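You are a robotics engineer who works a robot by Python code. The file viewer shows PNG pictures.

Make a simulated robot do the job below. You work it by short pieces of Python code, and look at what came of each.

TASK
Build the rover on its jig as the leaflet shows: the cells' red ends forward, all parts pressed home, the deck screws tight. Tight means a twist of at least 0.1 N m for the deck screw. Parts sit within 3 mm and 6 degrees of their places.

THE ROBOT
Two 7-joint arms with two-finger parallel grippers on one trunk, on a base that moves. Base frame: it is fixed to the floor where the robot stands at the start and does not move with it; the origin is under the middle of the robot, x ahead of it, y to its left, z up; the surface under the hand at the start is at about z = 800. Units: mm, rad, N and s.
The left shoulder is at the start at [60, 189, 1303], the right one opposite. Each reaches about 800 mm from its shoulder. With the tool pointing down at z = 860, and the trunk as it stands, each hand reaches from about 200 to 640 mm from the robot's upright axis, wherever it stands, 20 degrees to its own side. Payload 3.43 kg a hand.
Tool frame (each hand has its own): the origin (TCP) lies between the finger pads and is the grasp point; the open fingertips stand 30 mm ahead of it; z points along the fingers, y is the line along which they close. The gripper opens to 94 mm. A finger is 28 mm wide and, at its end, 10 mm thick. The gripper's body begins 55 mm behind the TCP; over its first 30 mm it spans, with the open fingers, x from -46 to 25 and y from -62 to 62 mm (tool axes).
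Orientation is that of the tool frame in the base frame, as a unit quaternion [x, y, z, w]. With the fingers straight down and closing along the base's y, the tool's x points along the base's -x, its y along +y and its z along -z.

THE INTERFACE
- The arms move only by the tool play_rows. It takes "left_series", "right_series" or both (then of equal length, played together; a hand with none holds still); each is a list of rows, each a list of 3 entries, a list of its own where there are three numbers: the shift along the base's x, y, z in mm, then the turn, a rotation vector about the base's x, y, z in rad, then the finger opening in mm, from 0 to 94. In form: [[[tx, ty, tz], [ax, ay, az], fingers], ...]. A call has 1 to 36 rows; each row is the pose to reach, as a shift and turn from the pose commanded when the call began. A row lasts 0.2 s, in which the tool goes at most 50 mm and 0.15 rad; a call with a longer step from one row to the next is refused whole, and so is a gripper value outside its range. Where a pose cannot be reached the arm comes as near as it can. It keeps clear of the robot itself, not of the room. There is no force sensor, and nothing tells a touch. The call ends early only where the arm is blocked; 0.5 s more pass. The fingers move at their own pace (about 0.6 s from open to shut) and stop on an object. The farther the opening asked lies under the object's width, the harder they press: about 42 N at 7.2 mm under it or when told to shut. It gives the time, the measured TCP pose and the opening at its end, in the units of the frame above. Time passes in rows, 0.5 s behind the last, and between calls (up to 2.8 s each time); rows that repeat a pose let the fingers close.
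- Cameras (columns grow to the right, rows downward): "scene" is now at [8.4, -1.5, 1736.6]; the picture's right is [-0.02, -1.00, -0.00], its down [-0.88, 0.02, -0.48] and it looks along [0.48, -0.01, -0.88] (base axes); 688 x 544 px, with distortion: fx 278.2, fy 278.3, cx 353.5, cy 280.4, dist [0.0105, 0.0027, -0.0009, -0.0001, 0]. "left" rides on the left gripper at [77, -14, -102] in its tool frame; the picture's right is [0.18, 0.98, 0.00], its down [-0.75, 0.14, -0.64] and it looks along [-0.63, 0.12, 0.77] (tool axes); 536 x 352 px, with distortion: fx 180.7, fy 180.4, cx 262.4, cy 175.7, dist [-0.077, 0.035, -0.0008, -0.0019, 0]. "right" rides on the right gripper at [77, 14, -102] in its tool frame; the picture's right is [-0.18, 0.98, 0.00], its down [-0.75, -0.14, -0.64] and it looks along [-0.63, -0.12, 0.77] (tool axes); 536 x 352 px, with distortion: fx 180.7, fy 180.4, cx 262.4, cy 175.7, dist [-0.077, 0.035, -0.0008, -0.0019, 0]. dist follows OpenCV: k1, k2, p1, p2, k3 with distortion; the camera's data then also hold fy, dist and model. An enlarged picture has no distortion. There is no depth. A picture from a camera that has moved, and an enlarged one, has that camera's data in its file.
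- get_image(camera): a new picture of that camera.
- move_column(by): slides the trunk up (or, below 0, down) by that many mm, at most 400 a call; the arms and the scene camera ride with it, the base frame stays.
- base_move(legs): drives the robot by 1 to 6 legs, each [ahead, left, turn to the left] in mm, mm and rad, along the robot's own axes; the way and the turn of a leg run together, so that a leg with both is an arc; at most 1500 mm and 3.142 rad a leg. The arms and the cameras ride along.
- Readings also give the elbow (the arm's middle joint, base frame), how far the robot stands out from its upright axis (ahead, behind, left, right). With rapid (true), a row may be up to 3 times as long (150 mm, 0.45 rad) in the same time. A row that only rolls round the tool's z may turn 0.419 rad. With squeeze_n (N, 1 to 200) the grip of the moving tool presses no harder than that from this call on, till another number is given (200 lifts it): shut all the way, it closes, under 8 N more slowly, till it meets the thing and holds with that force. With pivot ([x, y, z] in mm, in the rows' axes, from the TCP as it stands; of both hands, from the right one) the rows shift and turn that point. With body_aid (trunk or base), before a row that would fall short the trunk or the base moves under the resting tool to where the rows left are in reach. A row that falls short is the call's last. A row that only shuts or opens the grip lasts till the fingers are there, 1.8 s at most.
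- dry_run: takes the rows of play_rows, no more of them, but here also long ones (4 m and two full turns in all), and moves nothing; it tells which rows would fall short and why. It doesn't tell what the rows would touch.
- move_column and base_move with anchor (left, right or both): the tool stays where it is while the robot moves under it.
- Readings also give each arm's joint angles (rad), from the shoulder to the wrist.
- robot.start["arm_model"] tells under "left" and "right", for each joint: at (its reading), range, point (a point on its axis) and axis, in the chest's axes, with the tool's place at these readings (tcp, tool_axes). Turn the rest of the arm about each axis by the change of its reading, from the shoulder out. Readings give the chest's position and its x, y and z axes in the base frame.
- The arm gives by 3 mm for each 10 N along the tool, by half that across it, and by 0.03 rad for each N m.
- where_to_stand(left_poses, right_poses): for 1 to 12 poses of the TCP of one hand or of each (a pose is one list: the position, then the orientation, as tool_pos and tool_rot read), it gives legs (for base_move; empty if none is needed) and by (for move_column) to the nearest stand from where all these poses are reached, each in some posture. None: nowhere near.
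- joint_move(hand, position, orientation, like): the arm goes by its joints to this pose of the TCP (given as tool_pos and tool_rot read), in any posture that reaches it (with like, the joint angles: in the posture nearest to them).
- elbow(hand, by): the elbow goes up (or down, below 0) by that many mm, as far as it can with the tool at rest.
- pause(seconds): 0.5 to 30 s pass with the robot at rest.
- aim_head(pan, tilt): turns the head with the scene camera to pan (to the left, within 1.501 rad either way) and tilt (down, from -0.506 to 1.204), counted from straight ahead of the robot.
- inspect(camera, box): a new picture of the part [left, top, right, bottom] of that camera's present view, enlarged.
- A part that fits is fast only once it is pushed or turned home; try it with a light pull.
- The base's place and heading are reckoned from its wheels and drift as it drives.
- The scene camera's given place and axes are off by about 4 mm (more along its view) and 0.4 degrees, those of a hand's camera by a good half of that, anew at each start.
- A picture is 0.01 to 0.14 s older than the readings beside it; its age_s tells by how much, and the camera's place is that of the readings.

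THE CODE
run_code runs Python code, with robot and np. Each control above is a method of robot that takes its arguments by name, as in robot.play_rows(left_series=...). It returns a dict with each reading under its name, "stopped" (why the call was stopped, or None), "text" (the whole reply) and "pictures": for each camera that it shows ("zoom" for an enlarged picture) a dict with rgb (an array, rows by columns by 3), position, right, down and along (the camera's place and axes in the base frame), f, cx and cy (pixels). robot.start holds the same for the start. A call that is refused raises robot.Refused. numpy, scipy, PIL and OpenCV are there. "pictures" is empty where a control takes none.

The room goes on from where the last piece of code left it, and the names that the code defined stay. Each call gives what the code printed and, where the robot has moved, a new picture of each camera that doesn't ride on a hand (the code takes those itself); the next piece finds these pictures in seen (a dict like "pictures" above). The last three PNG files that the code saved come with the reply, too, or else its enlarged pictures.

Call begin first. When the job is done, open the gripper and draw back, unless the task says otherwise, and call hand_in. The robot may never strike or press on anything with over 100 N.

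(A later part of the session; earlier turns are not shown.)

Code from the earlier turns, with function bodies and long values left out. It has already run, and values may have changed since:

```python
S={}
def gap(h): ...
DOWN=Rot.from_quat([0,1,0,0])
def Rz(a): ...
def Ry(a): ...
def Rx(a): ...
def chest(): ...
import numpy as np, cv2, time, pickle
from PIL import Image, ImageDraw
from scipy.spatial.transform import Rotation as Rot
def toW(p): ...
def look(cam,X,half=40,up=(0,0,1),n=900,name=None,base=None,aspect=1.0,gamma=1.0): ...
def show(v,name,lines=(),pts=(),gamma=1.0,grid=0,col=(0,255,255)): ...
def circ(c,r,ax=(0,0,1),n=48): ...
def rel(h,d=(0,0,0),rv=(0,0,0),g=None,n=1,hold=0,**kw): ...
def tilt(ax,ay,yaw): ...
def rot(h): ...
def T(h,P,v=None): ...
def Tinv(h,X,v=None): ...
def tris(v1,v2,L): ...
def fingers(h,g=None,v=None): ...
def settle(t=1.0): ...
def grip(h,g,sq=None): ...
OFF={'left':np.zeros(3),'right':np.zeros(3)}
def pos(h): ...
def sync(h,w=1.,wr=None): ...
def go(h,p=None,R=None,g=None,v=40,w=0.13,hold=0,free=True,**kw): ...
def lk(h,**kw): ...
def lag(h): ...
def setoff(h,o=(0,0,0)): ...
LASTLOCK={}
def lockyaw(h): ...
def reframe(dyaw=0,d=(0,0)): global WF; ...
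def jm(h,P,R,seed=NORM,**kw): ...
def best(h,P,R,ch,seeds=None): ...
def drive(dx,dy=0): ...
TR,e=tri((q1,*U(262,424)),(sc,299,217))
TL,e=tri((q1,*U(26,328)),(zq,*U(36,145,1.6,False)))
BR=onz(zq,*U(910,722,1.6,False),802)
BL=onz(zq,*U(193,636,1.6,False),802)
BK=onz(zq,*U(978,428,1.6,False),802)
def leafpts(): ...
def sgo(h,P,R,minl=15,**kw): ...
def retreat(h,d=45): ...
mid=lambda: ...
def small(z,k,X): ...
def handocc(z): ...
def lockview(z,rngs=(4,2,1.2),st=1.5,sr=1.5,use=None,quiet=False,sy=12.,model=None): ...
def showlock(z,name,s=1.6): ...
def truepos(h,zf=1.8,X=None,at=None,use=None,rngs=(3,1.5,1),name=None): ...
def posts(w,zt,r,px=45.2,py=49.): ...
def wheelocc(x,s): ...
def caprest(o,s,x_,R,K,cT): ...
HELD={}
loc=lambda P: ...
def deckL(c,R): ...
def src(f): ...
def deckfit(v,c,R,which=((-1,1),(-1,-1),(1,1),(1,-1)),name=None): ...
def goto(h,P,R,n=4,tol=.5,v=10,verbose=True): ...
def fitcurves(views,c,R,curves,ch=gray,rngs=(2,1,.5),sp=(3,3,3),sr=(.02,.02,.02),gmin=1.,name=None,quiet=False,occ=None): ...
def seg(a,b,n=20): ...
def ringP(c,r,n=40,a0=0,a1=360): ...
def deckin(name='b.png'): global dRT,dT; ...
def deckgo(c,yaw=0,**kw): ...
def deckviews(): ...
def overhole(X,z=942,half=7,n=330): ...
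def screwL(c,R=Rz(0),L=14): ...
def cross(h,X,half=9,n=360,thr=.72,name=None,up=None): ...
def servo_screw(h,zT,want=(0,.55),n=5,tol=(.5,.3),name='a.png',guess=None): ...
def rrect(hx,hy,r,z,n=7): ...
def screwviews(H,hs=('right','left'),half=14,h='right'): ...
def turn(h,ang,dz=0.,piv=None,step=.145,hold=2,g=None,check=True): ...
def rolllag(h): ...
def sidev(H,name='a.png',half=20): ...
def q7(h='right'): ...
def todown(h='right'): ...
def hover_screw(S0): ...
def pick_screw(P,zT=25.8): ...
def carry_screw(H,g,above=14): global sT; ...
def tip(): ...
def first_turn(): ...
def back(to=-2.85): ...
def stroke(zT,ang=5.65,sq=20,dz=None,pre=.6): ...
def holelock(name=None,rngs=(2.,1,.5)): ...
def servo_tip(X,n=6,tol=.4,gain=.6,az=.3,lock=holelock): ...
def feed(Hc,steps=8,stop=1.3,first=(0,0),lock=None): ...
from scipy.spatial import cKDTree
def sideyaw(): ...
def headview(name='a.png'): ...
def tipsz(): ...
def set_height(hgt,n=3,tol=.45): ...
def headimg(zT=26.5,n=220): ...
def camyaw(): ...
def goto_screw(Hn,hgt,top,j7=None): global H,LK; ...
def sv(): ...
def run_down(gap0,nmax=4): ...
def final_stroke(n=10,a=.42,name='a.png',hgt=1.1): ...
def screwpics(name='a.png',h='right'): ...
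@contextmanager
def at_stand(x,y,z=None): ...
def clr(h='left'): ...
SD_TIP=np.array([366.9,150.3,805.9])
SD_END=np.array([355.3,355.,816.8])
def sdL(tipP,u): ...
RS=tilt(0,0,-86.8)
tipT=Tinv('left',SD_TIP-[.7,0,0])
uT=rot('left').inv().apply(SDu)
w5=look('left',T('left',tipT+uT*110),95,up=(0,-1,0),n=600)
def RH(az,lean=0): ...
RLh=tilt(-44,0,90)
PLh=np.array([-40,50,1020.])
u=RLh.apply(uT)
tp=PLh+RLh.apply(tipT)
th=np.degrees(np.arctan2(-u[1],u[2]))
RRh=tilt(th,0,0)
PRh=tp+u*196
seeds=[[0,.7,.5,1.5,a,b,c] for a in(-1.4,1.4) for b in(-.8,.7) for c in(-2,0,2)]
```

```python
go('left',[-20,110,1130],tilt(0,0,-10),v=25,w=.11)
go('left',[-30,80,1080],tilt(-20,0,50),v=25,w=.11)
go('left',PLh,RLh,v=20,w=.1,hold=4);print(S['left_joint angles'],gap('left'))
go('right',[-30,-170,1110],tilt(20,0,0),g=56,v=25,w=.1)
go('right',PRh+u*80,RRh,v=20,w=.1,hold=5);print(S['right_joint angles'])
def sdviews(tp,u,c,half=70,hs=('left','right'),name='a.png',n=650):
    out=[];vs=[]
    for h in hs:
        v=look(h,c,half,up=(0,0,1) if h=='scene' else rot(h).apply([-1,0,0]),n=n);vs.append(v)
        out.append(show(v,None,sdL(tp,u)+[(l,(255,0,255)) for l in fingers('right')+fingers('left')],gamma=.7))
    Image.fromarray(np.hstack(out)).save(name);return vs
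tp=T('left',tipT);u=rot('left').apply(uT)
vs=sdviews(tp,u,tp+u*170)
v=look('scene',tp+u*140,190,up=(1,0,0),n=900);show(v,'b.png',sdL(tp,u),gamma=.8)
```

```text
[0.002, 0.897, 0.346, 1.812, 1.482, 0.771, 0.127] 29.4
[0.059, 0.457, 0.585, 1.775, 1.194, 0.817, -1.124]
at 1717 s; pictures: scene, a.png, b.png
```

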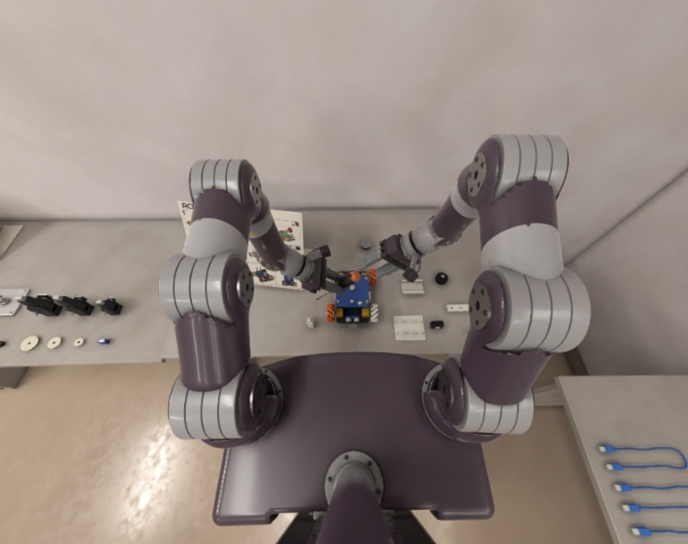

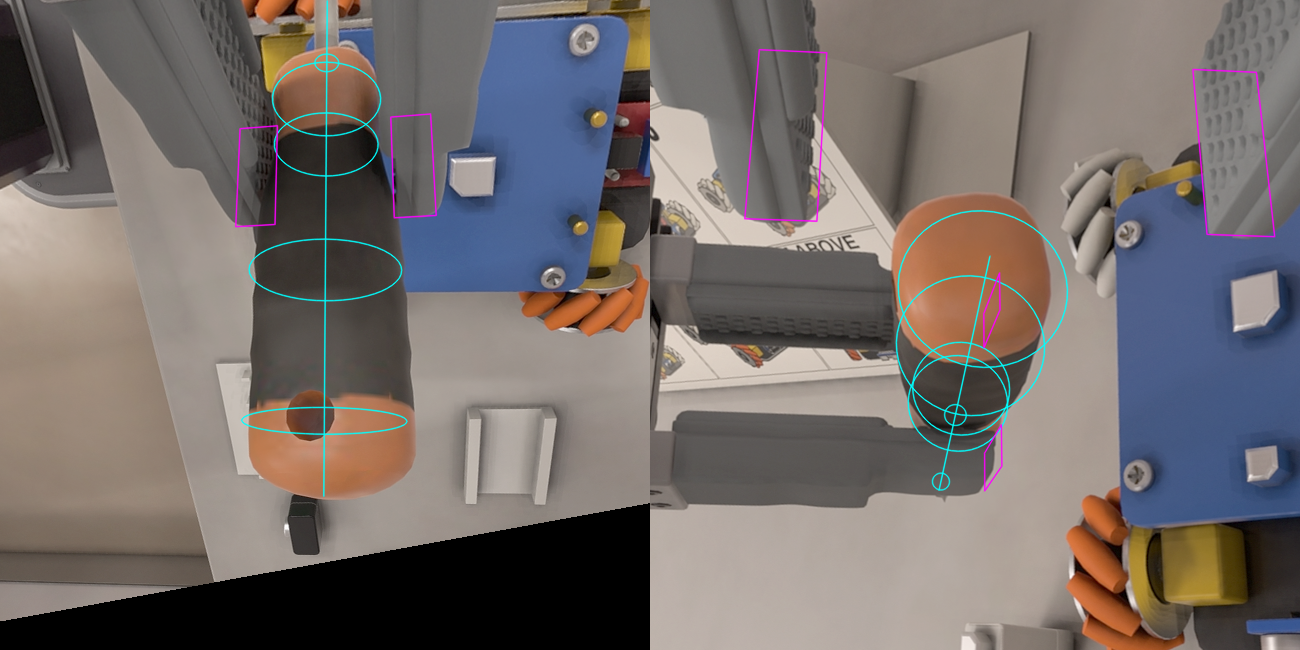

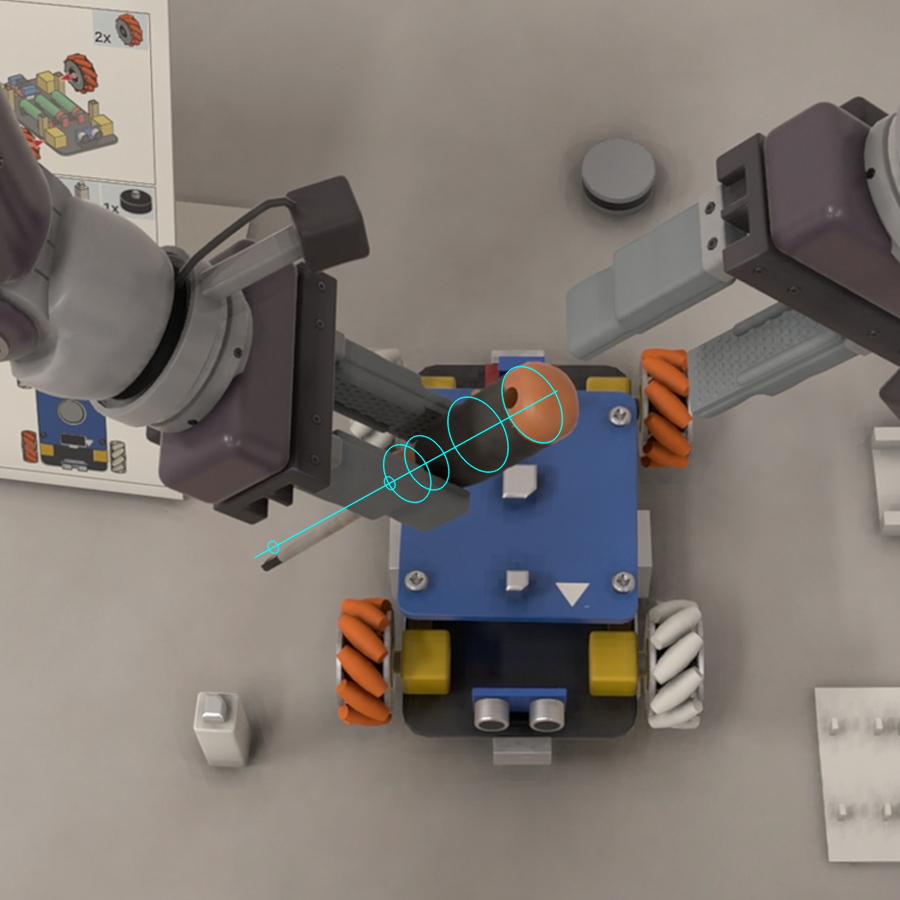

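```python
end=tp+u*191+np.array([1.5,0,0])+rot('right').apply([0,2,0])
u2=u+np.array([.019,0,0]);u2/=np.linalg.norm(u2);tp2=end-u2*191
RRh=Rot.align_vectors([-u2,[-1,0,0]],[[0,0,1],[1,0,0]],weights=[100,1])[0]
PRh=tp2+u2*187-RRh.apply([0,.55,0]);sync('right',1)
go('right',PRh+u2*45,RRh,v=10,hold=2)
go('right',PRh,RRh,v=8,hold=5);print(lag('right').round(1),lag('left').round(1))
vs=sdviews(tp2,u2,tp2+u2*175,half=50)
```

```text
[-0.8  0.   0.1] [-1.  -0.1 -0.7]
at 1721 s; pictures: scene, a.png
```

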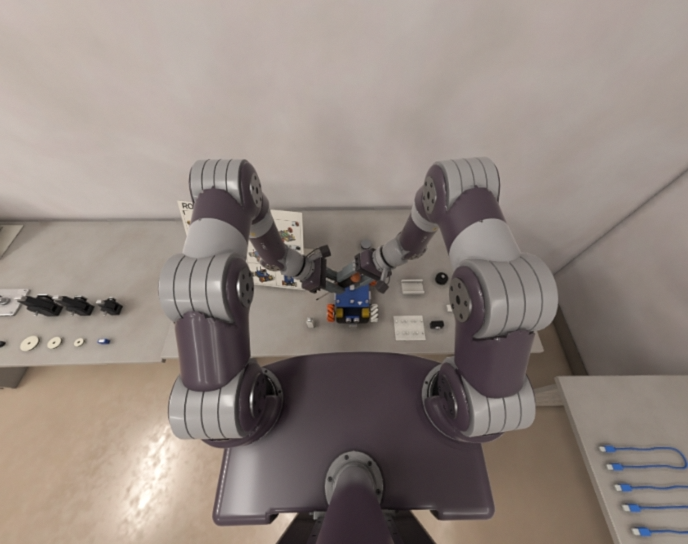

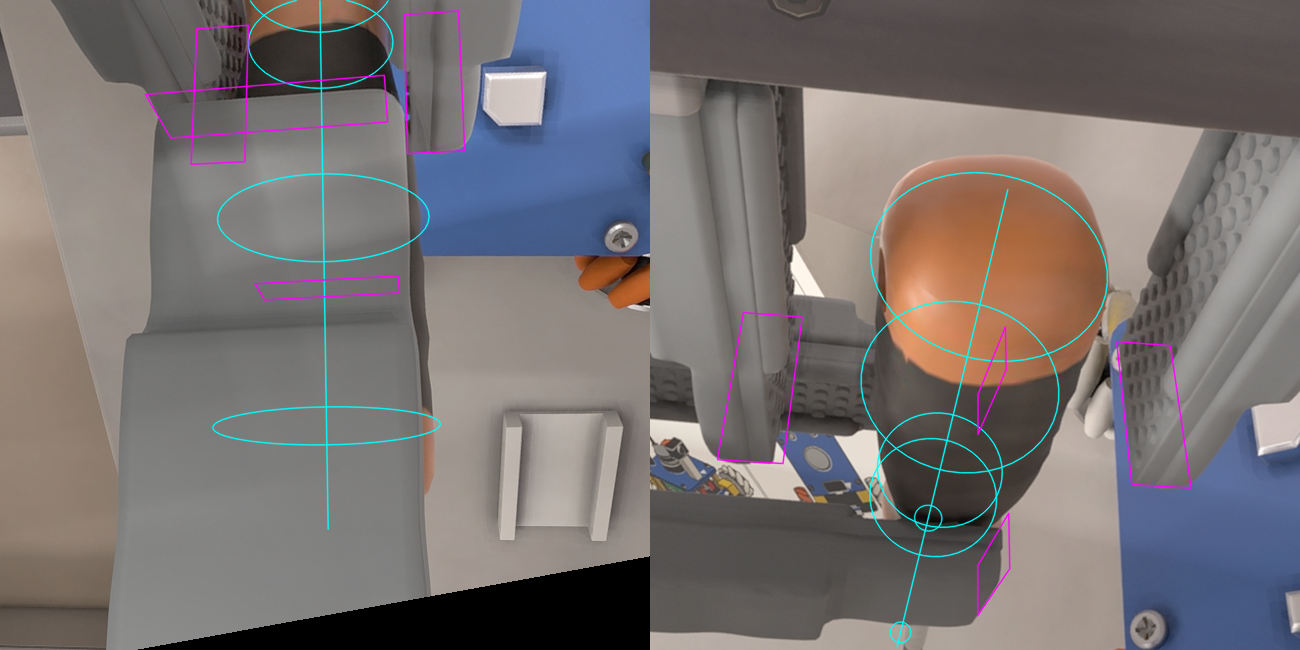

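```python
rel('right',rot('right').apply([.5,-.8,0]),hold=2)
grip('right',0,sq=12);grip('right',0,sq=200);print(lag('right').round(1),lag('left').round(1),gap('left'))
assert 26<gap('right')<35
HAND=dict(L=(pos('left').copy(),rot('left')),R=(pos('right').copy(),rot('right')))
tipR=Tinv('right',tp2);uR=rot('right').inv().apply(u2);print(tipR,uR)
grip('left',56)
retreat('left',75);settle(.8)
vs=sdviews(T('right',tipR),rot('right').apply(uR),T('right',tipR*.6),half=110);print(gap('right'))
```

```text
grip right 0 -> 29.2
grip right 0 -> 28.5
[-0.8  0.   0. ] [-0.7  0.3 -0.5] 29.4
[ -3.783   1.968 187.132] [ 0.003 -0.005 -1.   ]
grip left 56 -> 56.2
28.5
at 1729 s; pictures: scene, a.png
```

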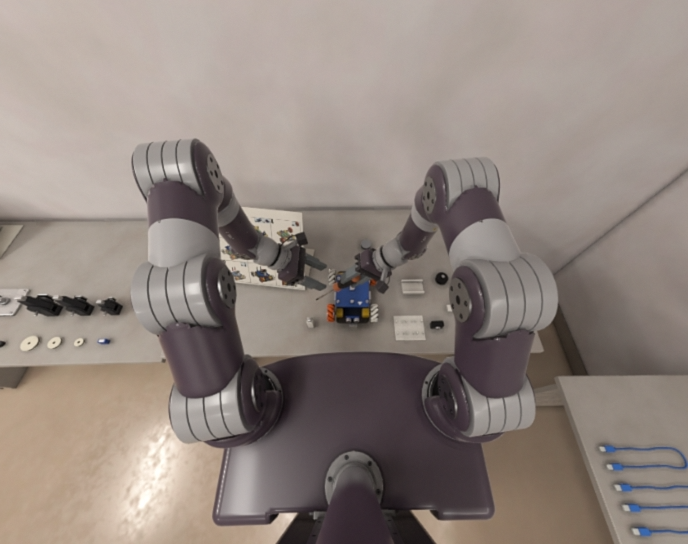

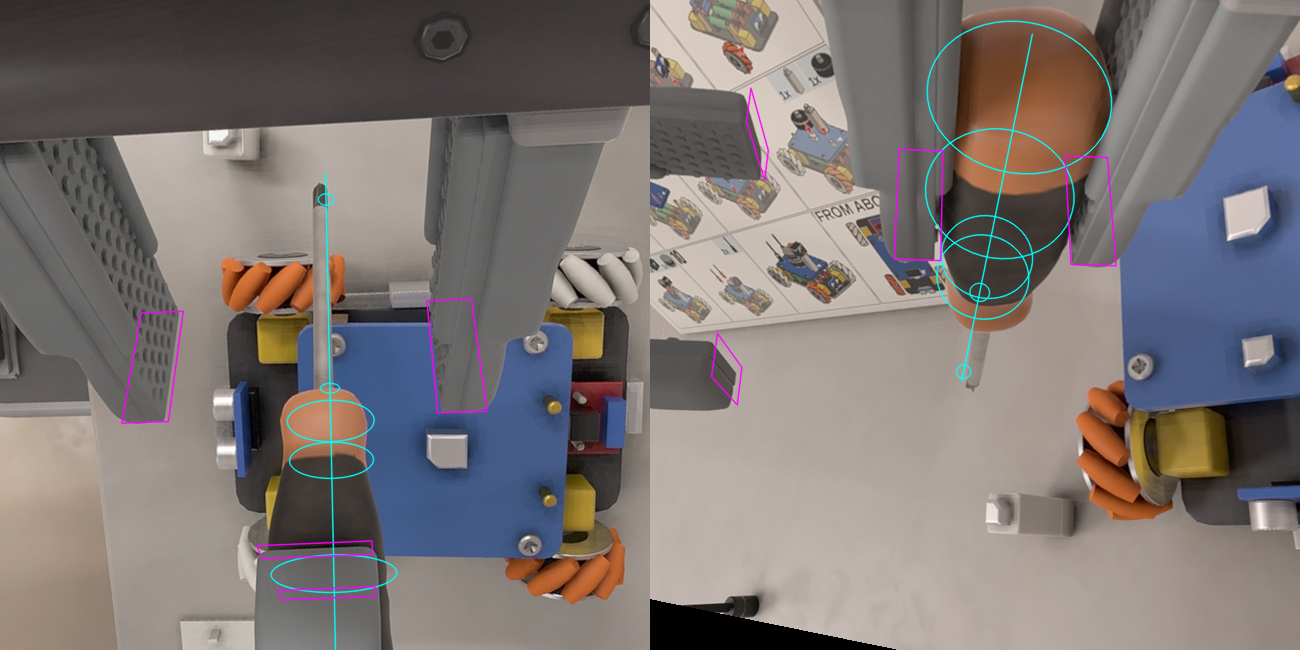

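```python
go('left',[-110,220,1110],tilt(-35,0,90),g=94,v=30)
go('right',[-30,-100,1130],Ry(-4)*tilt(15,0,0),v=20,w=.1)
go('right',[-10,-100,1135],DOWN,v=20,w=.1,hold=1);print(S['right_joint angles'],T('right',tipR).round())
jm('left',[-110,240,1050],tilt(-42,0,-90),seed=np.array([.3,.8,.5,1.8,-1.7,-.65,-.43]))
sgo('left',[-25,205,960],tilt(-42,0,-90),v=30)
sgo('left',[-25,200,908],tilt(-42,0,-90),v=25,hold=4)
t=truepos('left',X=(0,0,880),rngs=(10,6,3,1.5,1),name='a.png');print((t-pos('left')).round(1),lockyaw('left').round(1),LASTLOCK['left']['lockq'])
```

```text
[-0.22, 0.522, 0.192, 1.855, 0.007, 0.569, 0.204] [ -6. -98. 951.]
jm [ 0.59  0.88  0.14  2.04 -2.23 -0.78  0.09] 0.0
left [-110.171  241.137 1050.536] z [ 0.003 -0.668 -0.744] y [ 1.     0.006 -0.001] gap 94.1 q [ 0.597  0.897  0.094  2.073 -2.227 -0.775  0.093]
[-0.4  5.5 -1.7] [ 0.  -0.1 29.2] (88, 0.16)
at 1741 s; pictures: scene, a.png
```

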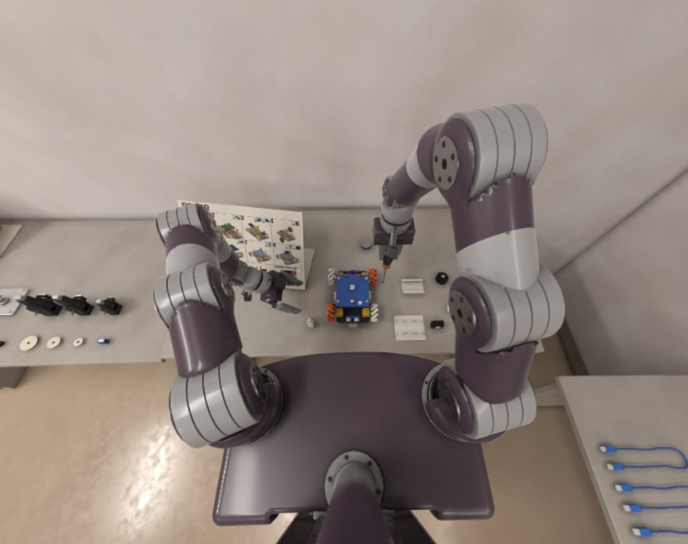

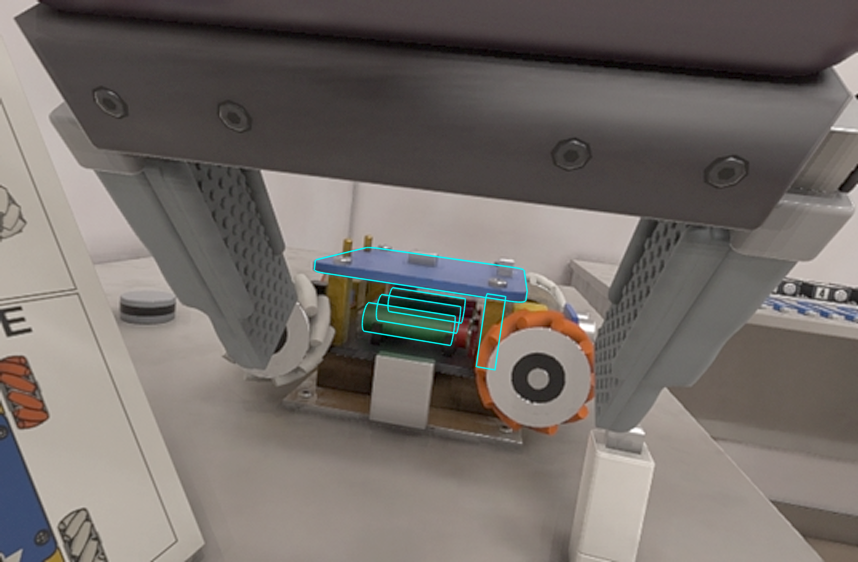

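```python
setoff('left');setoff('right')
go('right',[0,-10,1125],DOWN,v=20,hold=5)
t=truepos('right',X=(0,0,880),rngs=(10,6,3,1.5,1),zf=2.6,name='c.png');d=t-pos('right');yw=lockyaw('right');print(d.round(1),yw.round(1),LASTLOCK['right']['lockq'])
```

```text
[ 0.7  4.3 -3.6] [ 0.6 -0.3 32.1] (174, 0.22)
at 1744 s; pictures: scene, c.png
```

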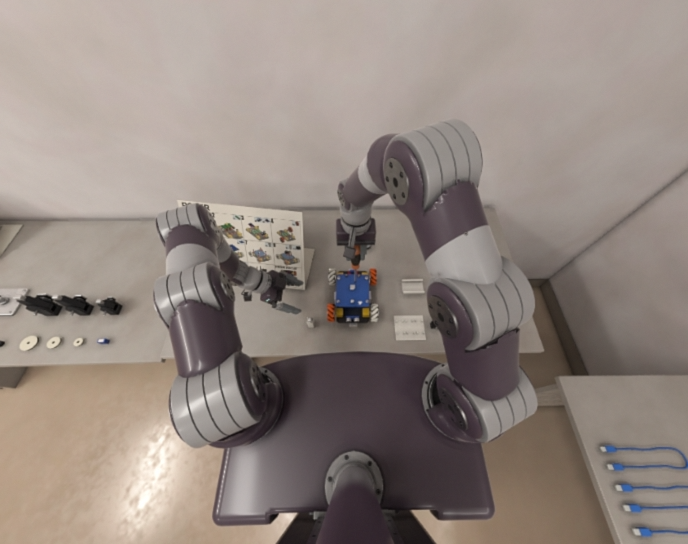

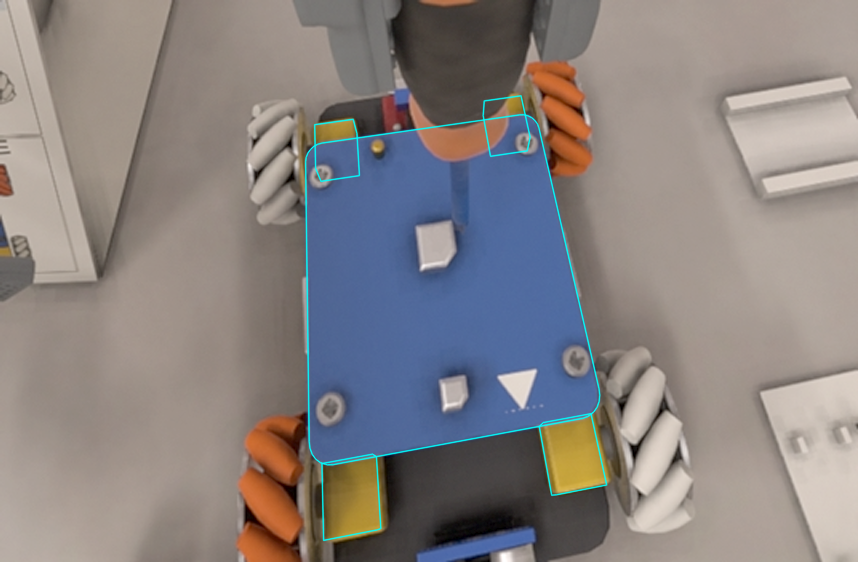

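```python
reframe(-yw[2],-d[:2])
O2N=Rot.from_rotvec([0,0,.026])
def o2n(p): return O2N.apply(np.array(p,float))
BR,BL,TR,TL,BK=[o2n(p) for p in(BR,BL,TR,TL,BK)];LT=cKDTree(leafpts())
SD_TIP,SD_END=o2n(SD_TIP),o2n(SD_END)
HELD['right']=[np.array([[a*19,b*19,z] for a in(1,-1) for b in(1,-1) for z in(-20,90)],float),np.array([[a*6,b*6,z] for a in(1,-1) for b in(1,-1) for z in(80,192)],float)]
LK=dict(X=(0,0,880),zf=2.6)
lk('right',rngs=(4,2,1),**LK);lk('left',rngs=(4,2,1),X=(0,0,880));print(OFF,lockyaw('right').round(1),lockyaw('left').round(1));sync('right');sync('left')
go('right',[-45,49,1100],DOWN,v=15,hold=5)
lk('right',rngs=(4,2,1),**LK);lk('left',rngs=(4,2,1),X=(0,0,880));print(OFF,S['right_joint angles'])
tp=T('right',tipR);print(tp.round(1))
va=look('right',tp,16,up=(1,0,0),n=640);vb=look('left',tp,26,n=640)
L=[np.array([tp,tp+[0,0,30]]),circ(tp+[0,0,15],3)]
Image.fromarray(np.hstack([show(va,None,L,gamma=.6),show(vb,None,L,gamma=.6)])).save('a.png')
```

```text
{'left': array([-0.615,  1.175, -1.632]), 'right': array([ 0.128, -0.058, -3.437])} [ 0.3 -0.2 -0.8] [-0.  -0.1  0.9]
{'left': array([-0.381, -0.134, -0.753]), 'right': array([-0.132, -1.073,  0.342])} [-0.599, 0.658, 0.204, 1.714, 0.002, 0.567, 0.628]
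[-41.7  52.1 914.7]
at 1746 s; pictures: scene, a.png
```

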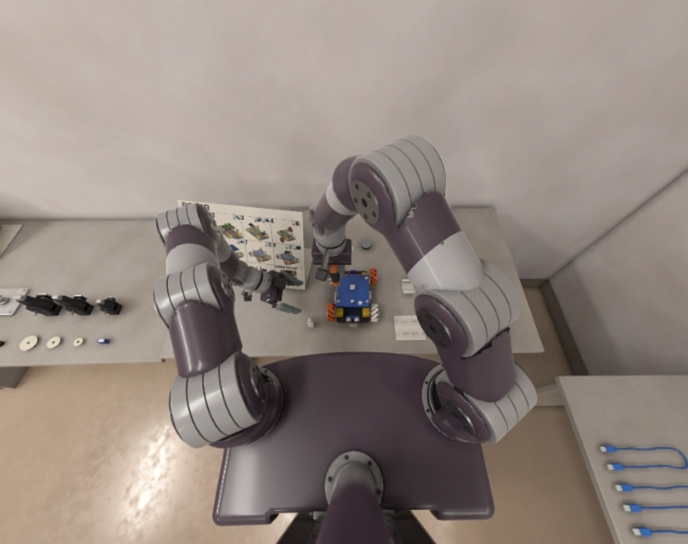

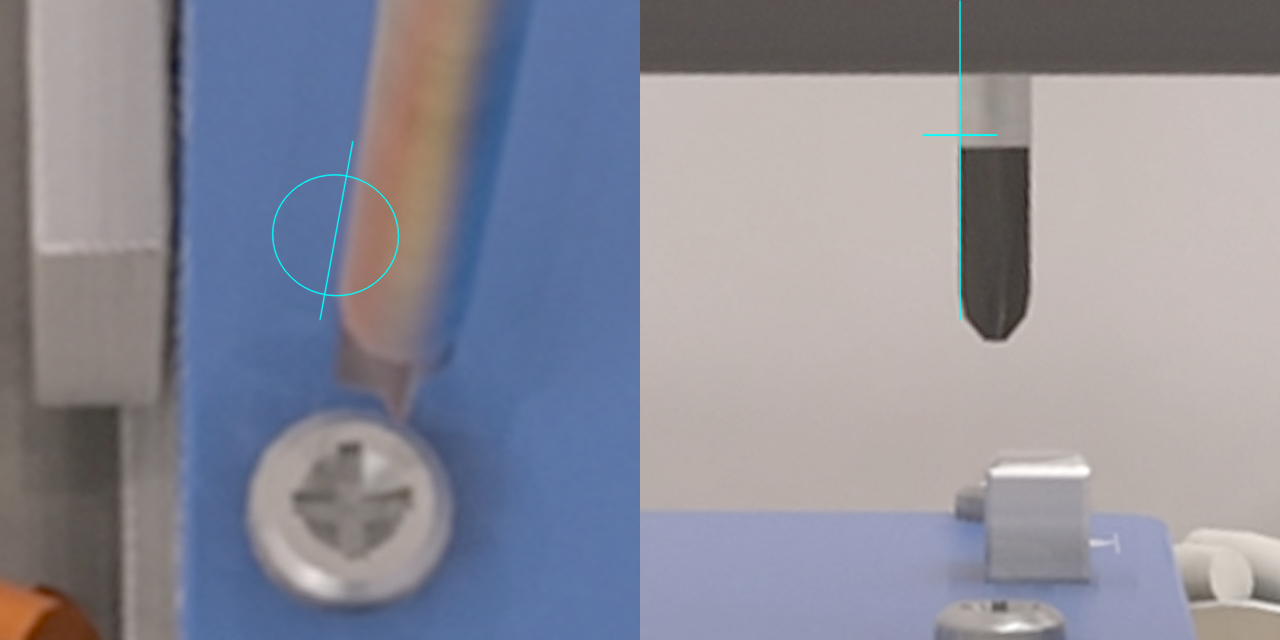

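```python
X=tris(va,vb,[((387,384),(356,340)),((352,500),(358,607))])
tipR=Tinv('right',X[0]);print('tip in tool',tipR.round(2),'tip-recess',(X[0]-X[1]).round(2))
REC=X[1]
def tipviews(Hc,name='a.png',half=11):
    tp=T('right',tipR);c=(tp+Hc)/2
    va=look('right',c,half,up=rot('right').apply([-1,0,0]),n=600);vb=look('left',c+[0,0,2],half,n=600)
    Image.fromarray(np.hstack([show(va,None,[circ(tp+[0,0,2.3],2.9),(circ(Hc,4.3),(255,0,255))],gamma=.6),show(vb,None,gamma=.6)])).save(name);return va,vb
e=REC+[0,0,3]-X[0]
rel('right',e,(0,0,np.radians(-6)),n=4,hold=5)
va,vb=tipviews(REC);print(T('right',tipR).round(2))
```

```text
[-44.52  48.61 912.88] 0.05
[-44.88  49.15 890.81] 0.12
tip in tool [ -0.95  -1.52 189.  ] tip-recess [ 0.35 -0.55 22.06]
[-44.17  47.45 896.74]
at 1748 s; pictures: scene, a.png
```

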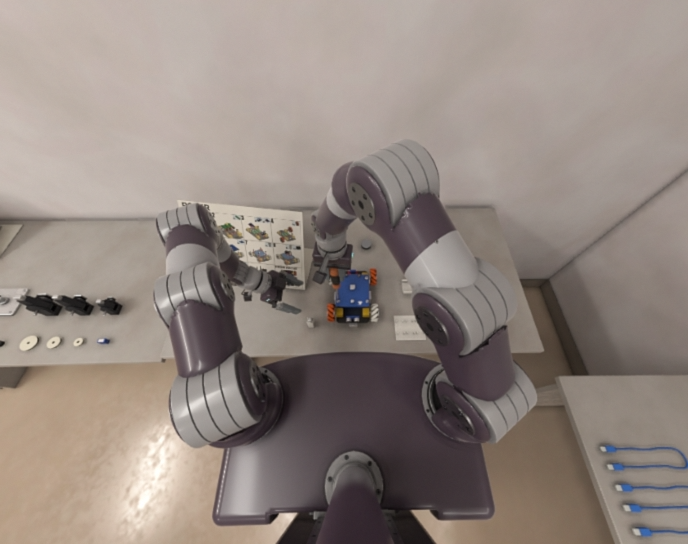

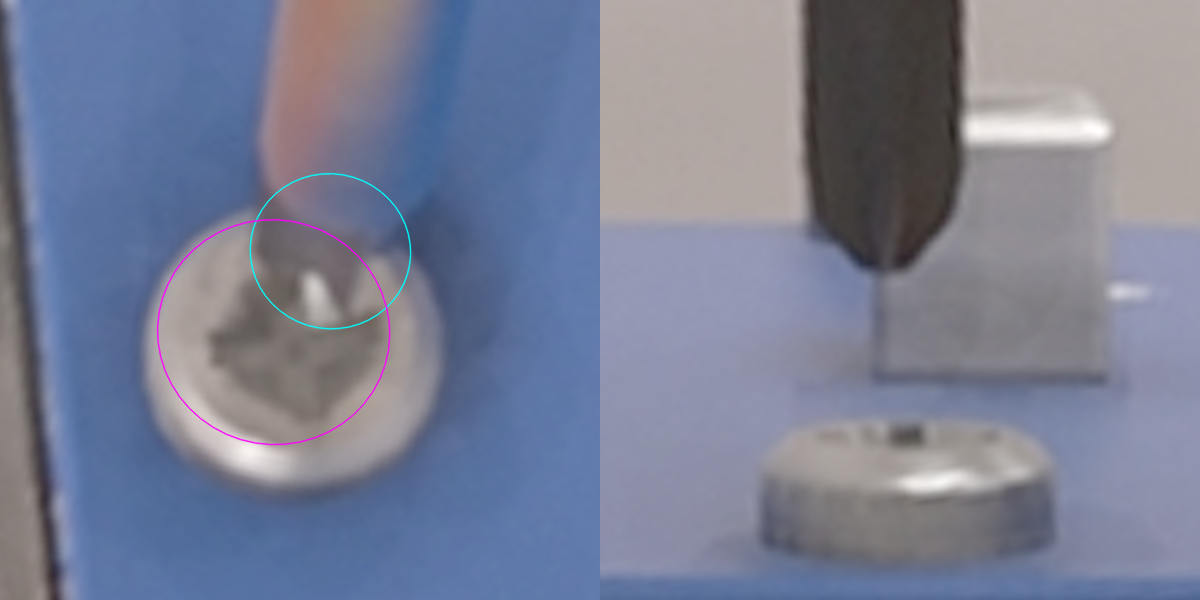

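```python
rel('right',(-.8,.8,-5),n=2,hold=5)
va,vb=tipviews(REC);print(T('right',tipR).round(2),lag('right').round(1))
```

```text
[-45.55  49.99 892.49] [-0.1 -0.7  6.9]
at 1750 s; pictures: scene, a.png
```

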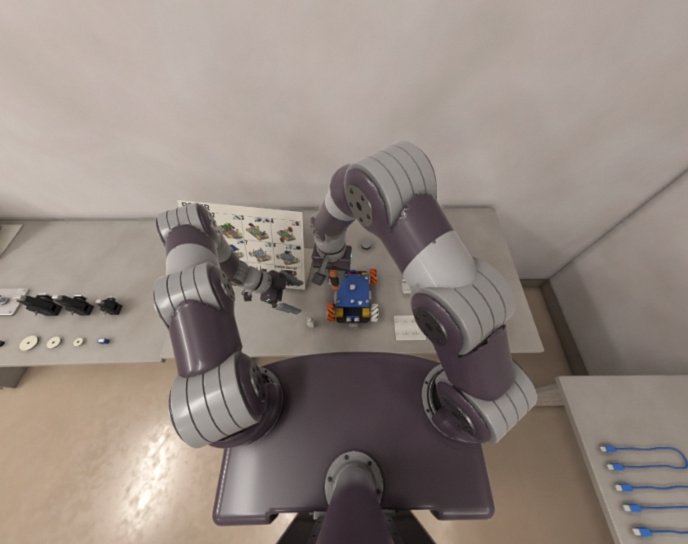

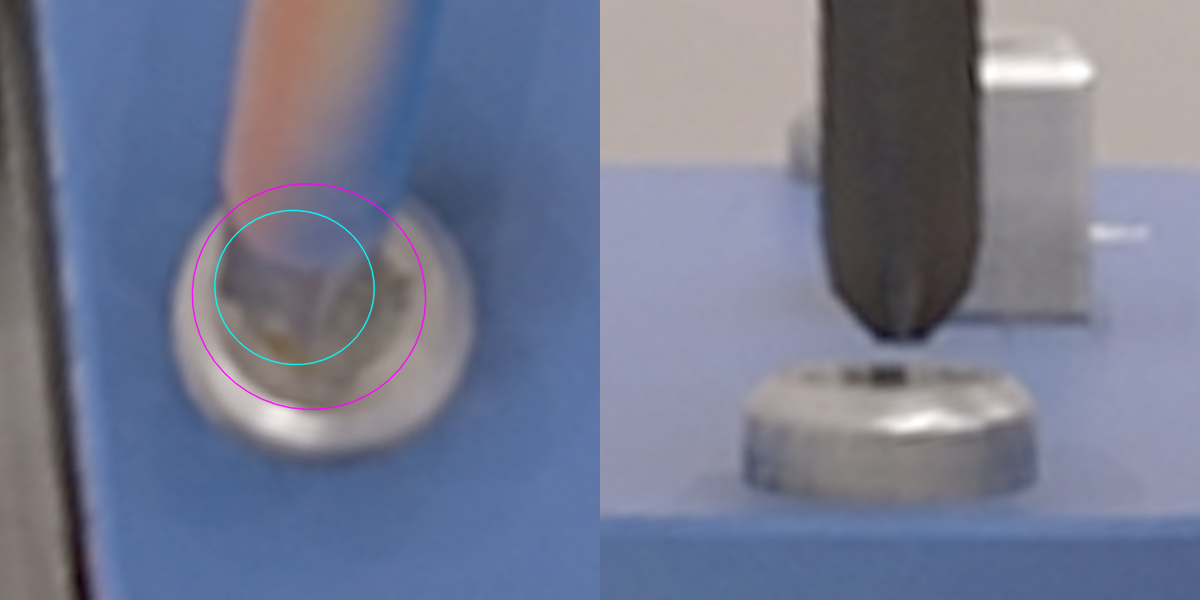

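```python
sync('right',1)
rel('right',(.3,-.9,-2.2),n=2,hold=3);print(T('right',tipR).round(2),lag('right').round(1))
rel('right',(0,0,-2.2),n=2,hold=3);print(T('right',tipR).round(2),lag('right').round(1))
rel('right',(0,0,-2.),n=2,hold=3);print(T('right',tipR).round(2),lag('right').round(1))
va,vb=tipviews(REC)
```

```text
[-45.02  48.27 889.09] [ 0.5 -0.9 -1.2]
[-43.69  48.84 887.96] [ 1.3 -0.4 -0.1]
[-45.87  48.01 888.12] [-0.5 -0.9  2. ]
at 1753 s; pictures: scene, a.png
```

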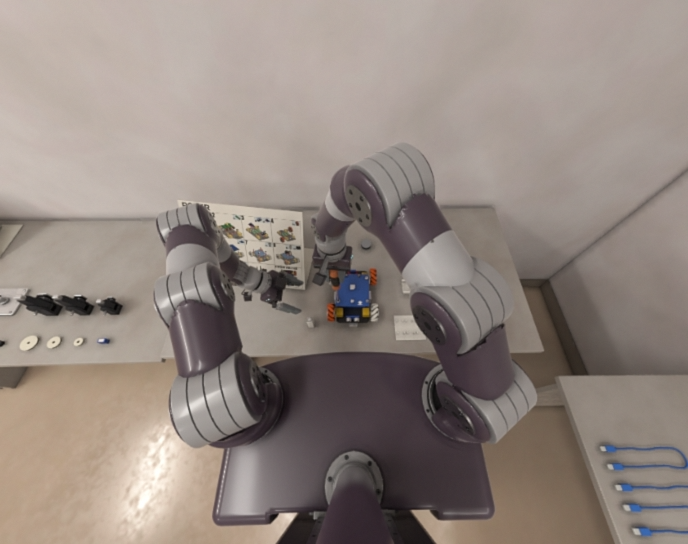

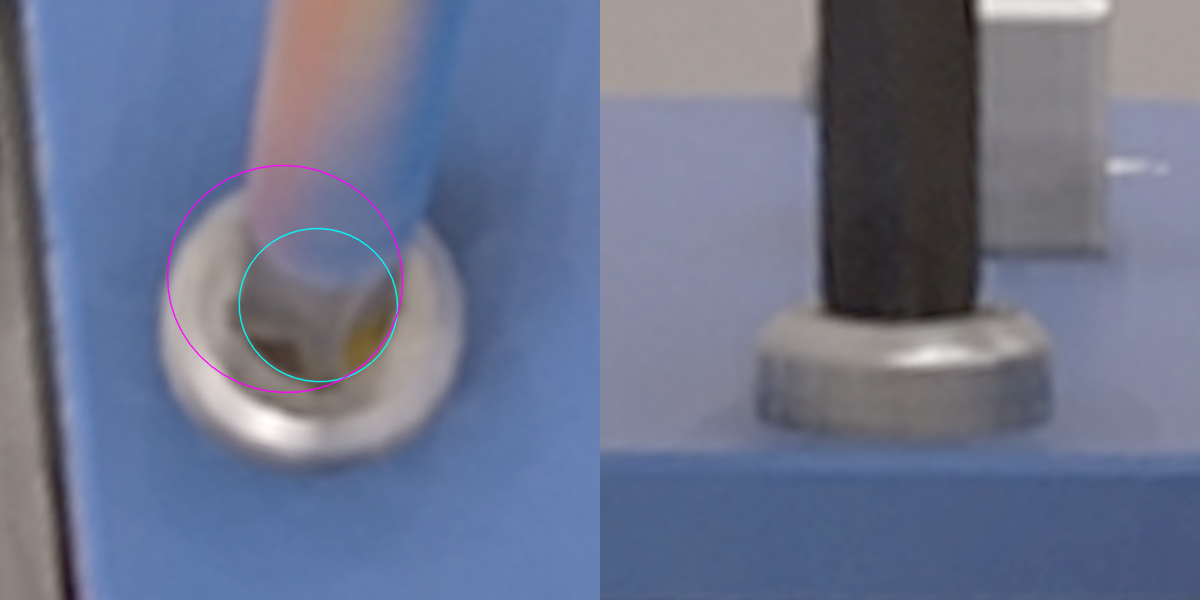

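```python
grip('right',0,sq=30)
rel('right',(0,0,-1.6),hold=1)
def sdstep(Hc):
    a=show(look('left',Hc+[0,0,4],9,n=220),None,gamma=.6);b=show(look('right',T('right',tipR),8,up=rot('right').apply([-1,0,0]),n=220),None,gamma=.6)
    c=show(look('right',T('right',[0,0,20]),30,up=rot('right').apply([-1,0,0]),n=220),None,gamma=.6);return np.vstack([a,b,c])
def drive_in(Hc,steps,name='a.png',lim=22):
    ims=[sdstep(Hc)];b0=rolllag('right')[2]
    for a in steps:
        turn('right',a,0,piv=tipR*[1,1,0],step=.05,hold=1);ims.append(sdstep(Hc))
        truepos('left',X=(0,0,880),rngs=(3,1.5,1));print(round(q7(),3),gap('right'),rolllag('right').round(1),lag('right').round(1),'chassis',lockyaw('left')[2].round(1))
        if rolllag('right')[2]-b0>lim: break
    Image.fromarray(np.hstack(ims)).save(name)
print(rolllag('right').round(1),gap('right'))
drive_in(REC,(.1,.1,.1,.1,.1))
```

```text
grip right 0 -> 28.6
[-1.9 -2.7 -2.8] 28.6
0.838 28.6 [-3.2 -3.2 -2. ] [1.  0.2 4.1] chassis 0.9
0.922 28.6 [-2.7  1.1  5.7] [ 0.9 -0.5  4.2] chassis 1.2
1.021 28.6 [-3.8  2.   7.6] [ 1.4 -0.3  3.8] chassis 1.2
1.122 28.6 [-4.5  3.   6.6] [ 1.3 -0.3  4. ] chassis 2.1
1.223 28.6 [-5.3  2.6  7.3] [ 1.2 -0.4  3.8] chassis 2.7
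at 1758 s; pictures: scene, a.png
```

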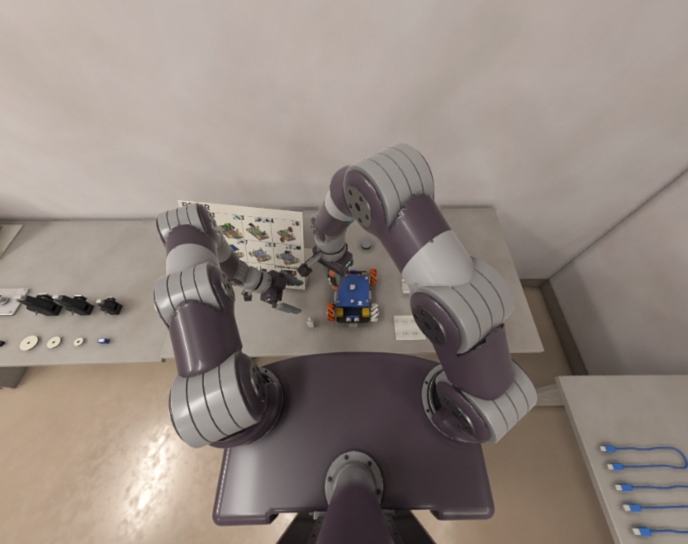

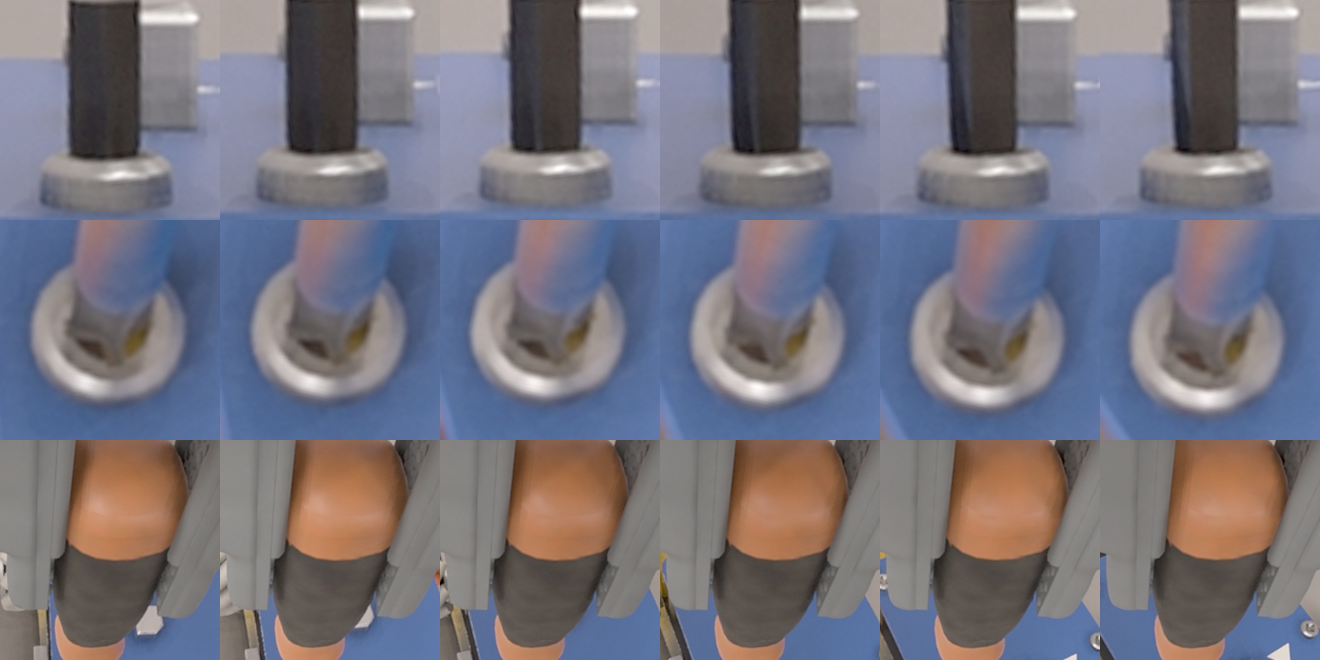

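```python
drive_in(REC,(.1,.1,.1),lim=6)
```

```text
1.33 28.6 [-7.   2.7  2.9] [ 1.3 -0.7  3.6] chassis 4.1
1.433 28.6 [-9.5  1.2  7.1] [ 0.7 -0.6  3.8] chassis 7.8
1.515 28.6 [-2.1  3.4  7. ] [ 1.7 -1.3  3.7] chassis 6.5
at 1761 s; pictures: scene, a.png
```

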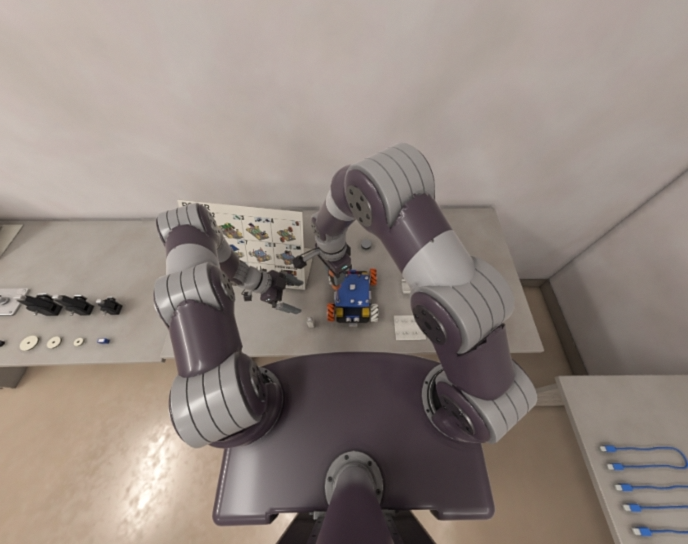

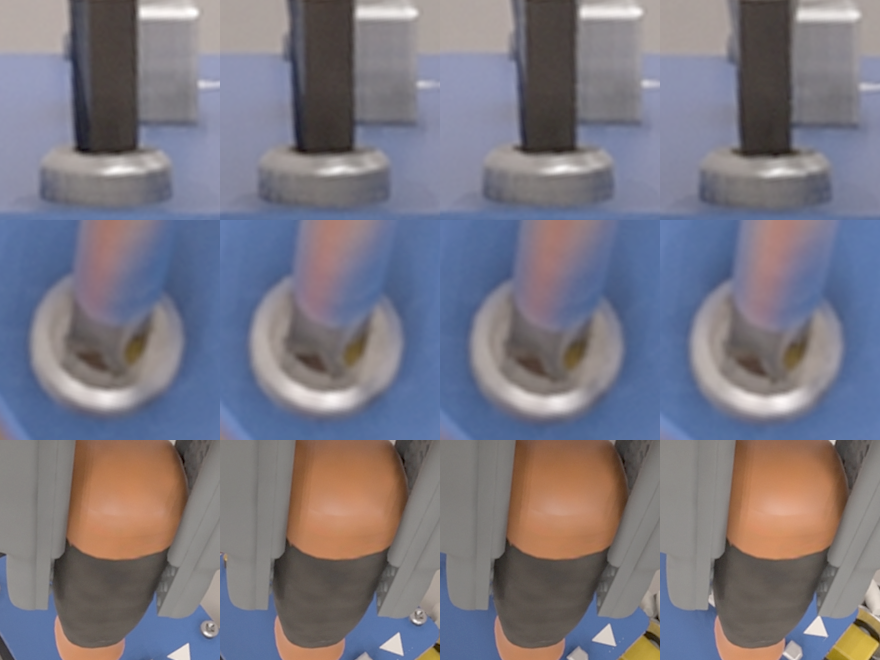

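```python
turn('right',-.05,0,piv=tipR*[1,1,0],hold=1);print(rolllag('right').round(1))
grip('right',0,sq=200)
rel('right',(0,0,6),n=2,hold=1);rel('right',(0,0,24),n=3,hold=1);print(rolllag('right').round(1))
def sd_hover(Hc,ang,up=12,name='a.png'):
    R=Rz(ang-9)*DOWN
    go('right',np.array([Hc[0],Hc[1],891+32])-R.apply(tipR),R,v=15,hold=2)
    go('right',np.array([Hc[0],Hc[1],891+up])-R.apply(tipR),R,v=8,hold=5);sync('right',1)
    tp=T('right',tipR);c=(tp+[Hc[0],Hc[1],891])/2
    va=look('right',c,14,up=(1,0,0),n=640);vb=look('left',c,16,n=640)
    Image.fromarray(np.hstack([show(va,None,[circ(tp+[0,0,2.3],2.9),(circ([Hc[0],Hc[1],891],4.3),(255,0,255))],gamma=.6),show(vb,None,[circ(tp,1.),(circ([Hc[0],Hc[1],891],4.3),(255,0,255))],gamma=.6)])).save(name);return va,vb
H=np.array([45,48.9,891.])
va,vb=sd_hover(H,8)
v=look('right',REC,10,up=(1,0,0),n=400);show(v,'b.png',gamma=.6)
```

```text
[-5.5  2.  -9. ]
grip right 0 -> 28.4
[-6.8 -0.6 -8.8]
at 1768 s; pictures: scene, a.png, b.png
```

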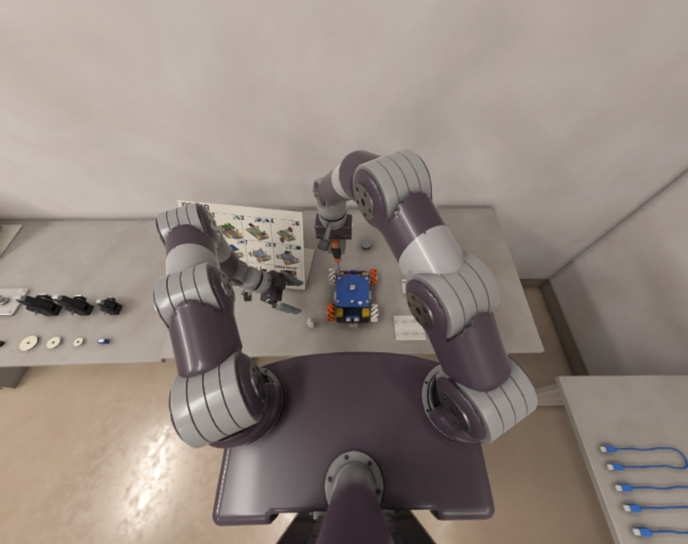

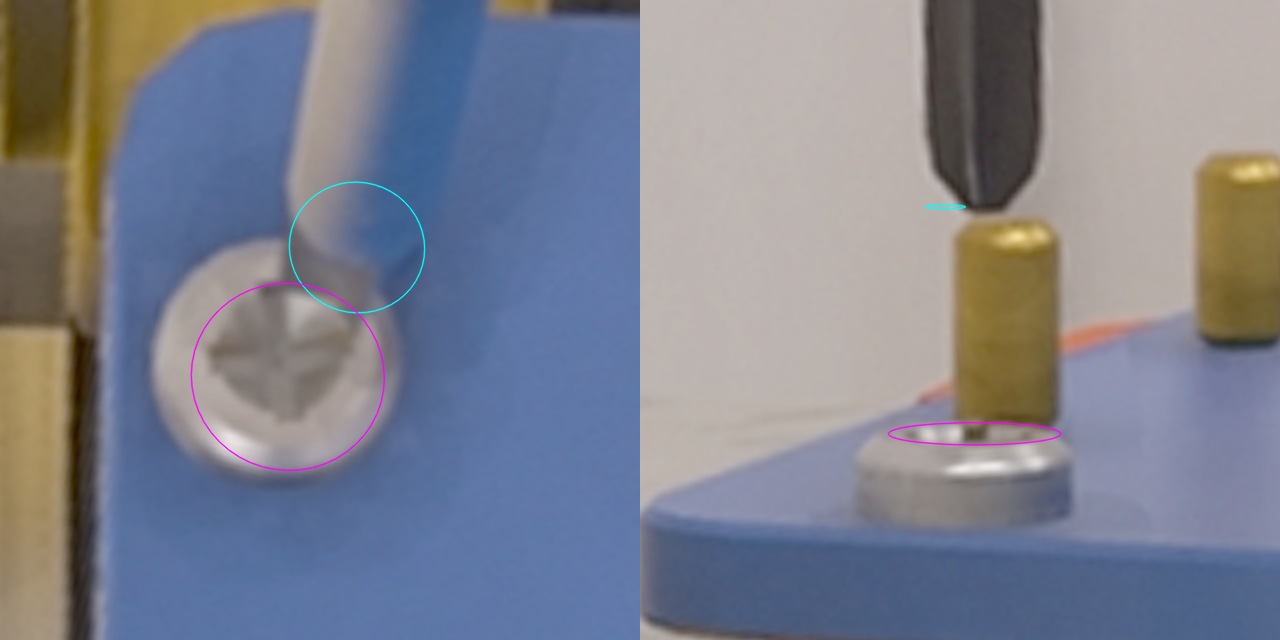

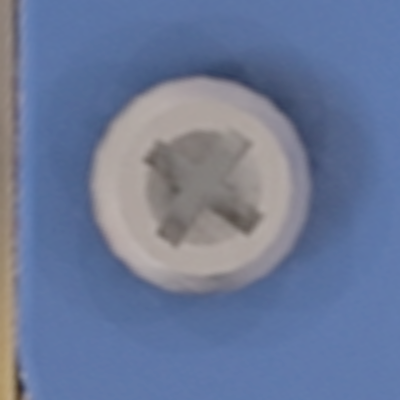

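```python
X=tris(va,vb,[((349,260),(346,210)),((281,352),(324,434))]);e=X[1]-X[0];print(e.round(2))
REC=X[1];rel('right',e+[0,0,1.5],n=3,hold=5)
va,vb=tipviews(REC);print(T('right',tipR).round(2),REC)
```

```text
[ 46.24  46.66 902.2 ] 1.07
[ 45.78  49.1  891.02] 0.31
[ -0.46   2.44 -11.18]
[ 46.78  48.19 891.02] [ 45.784  49.102 891.022]
at 1769 s; pictures: scene, a.png
```

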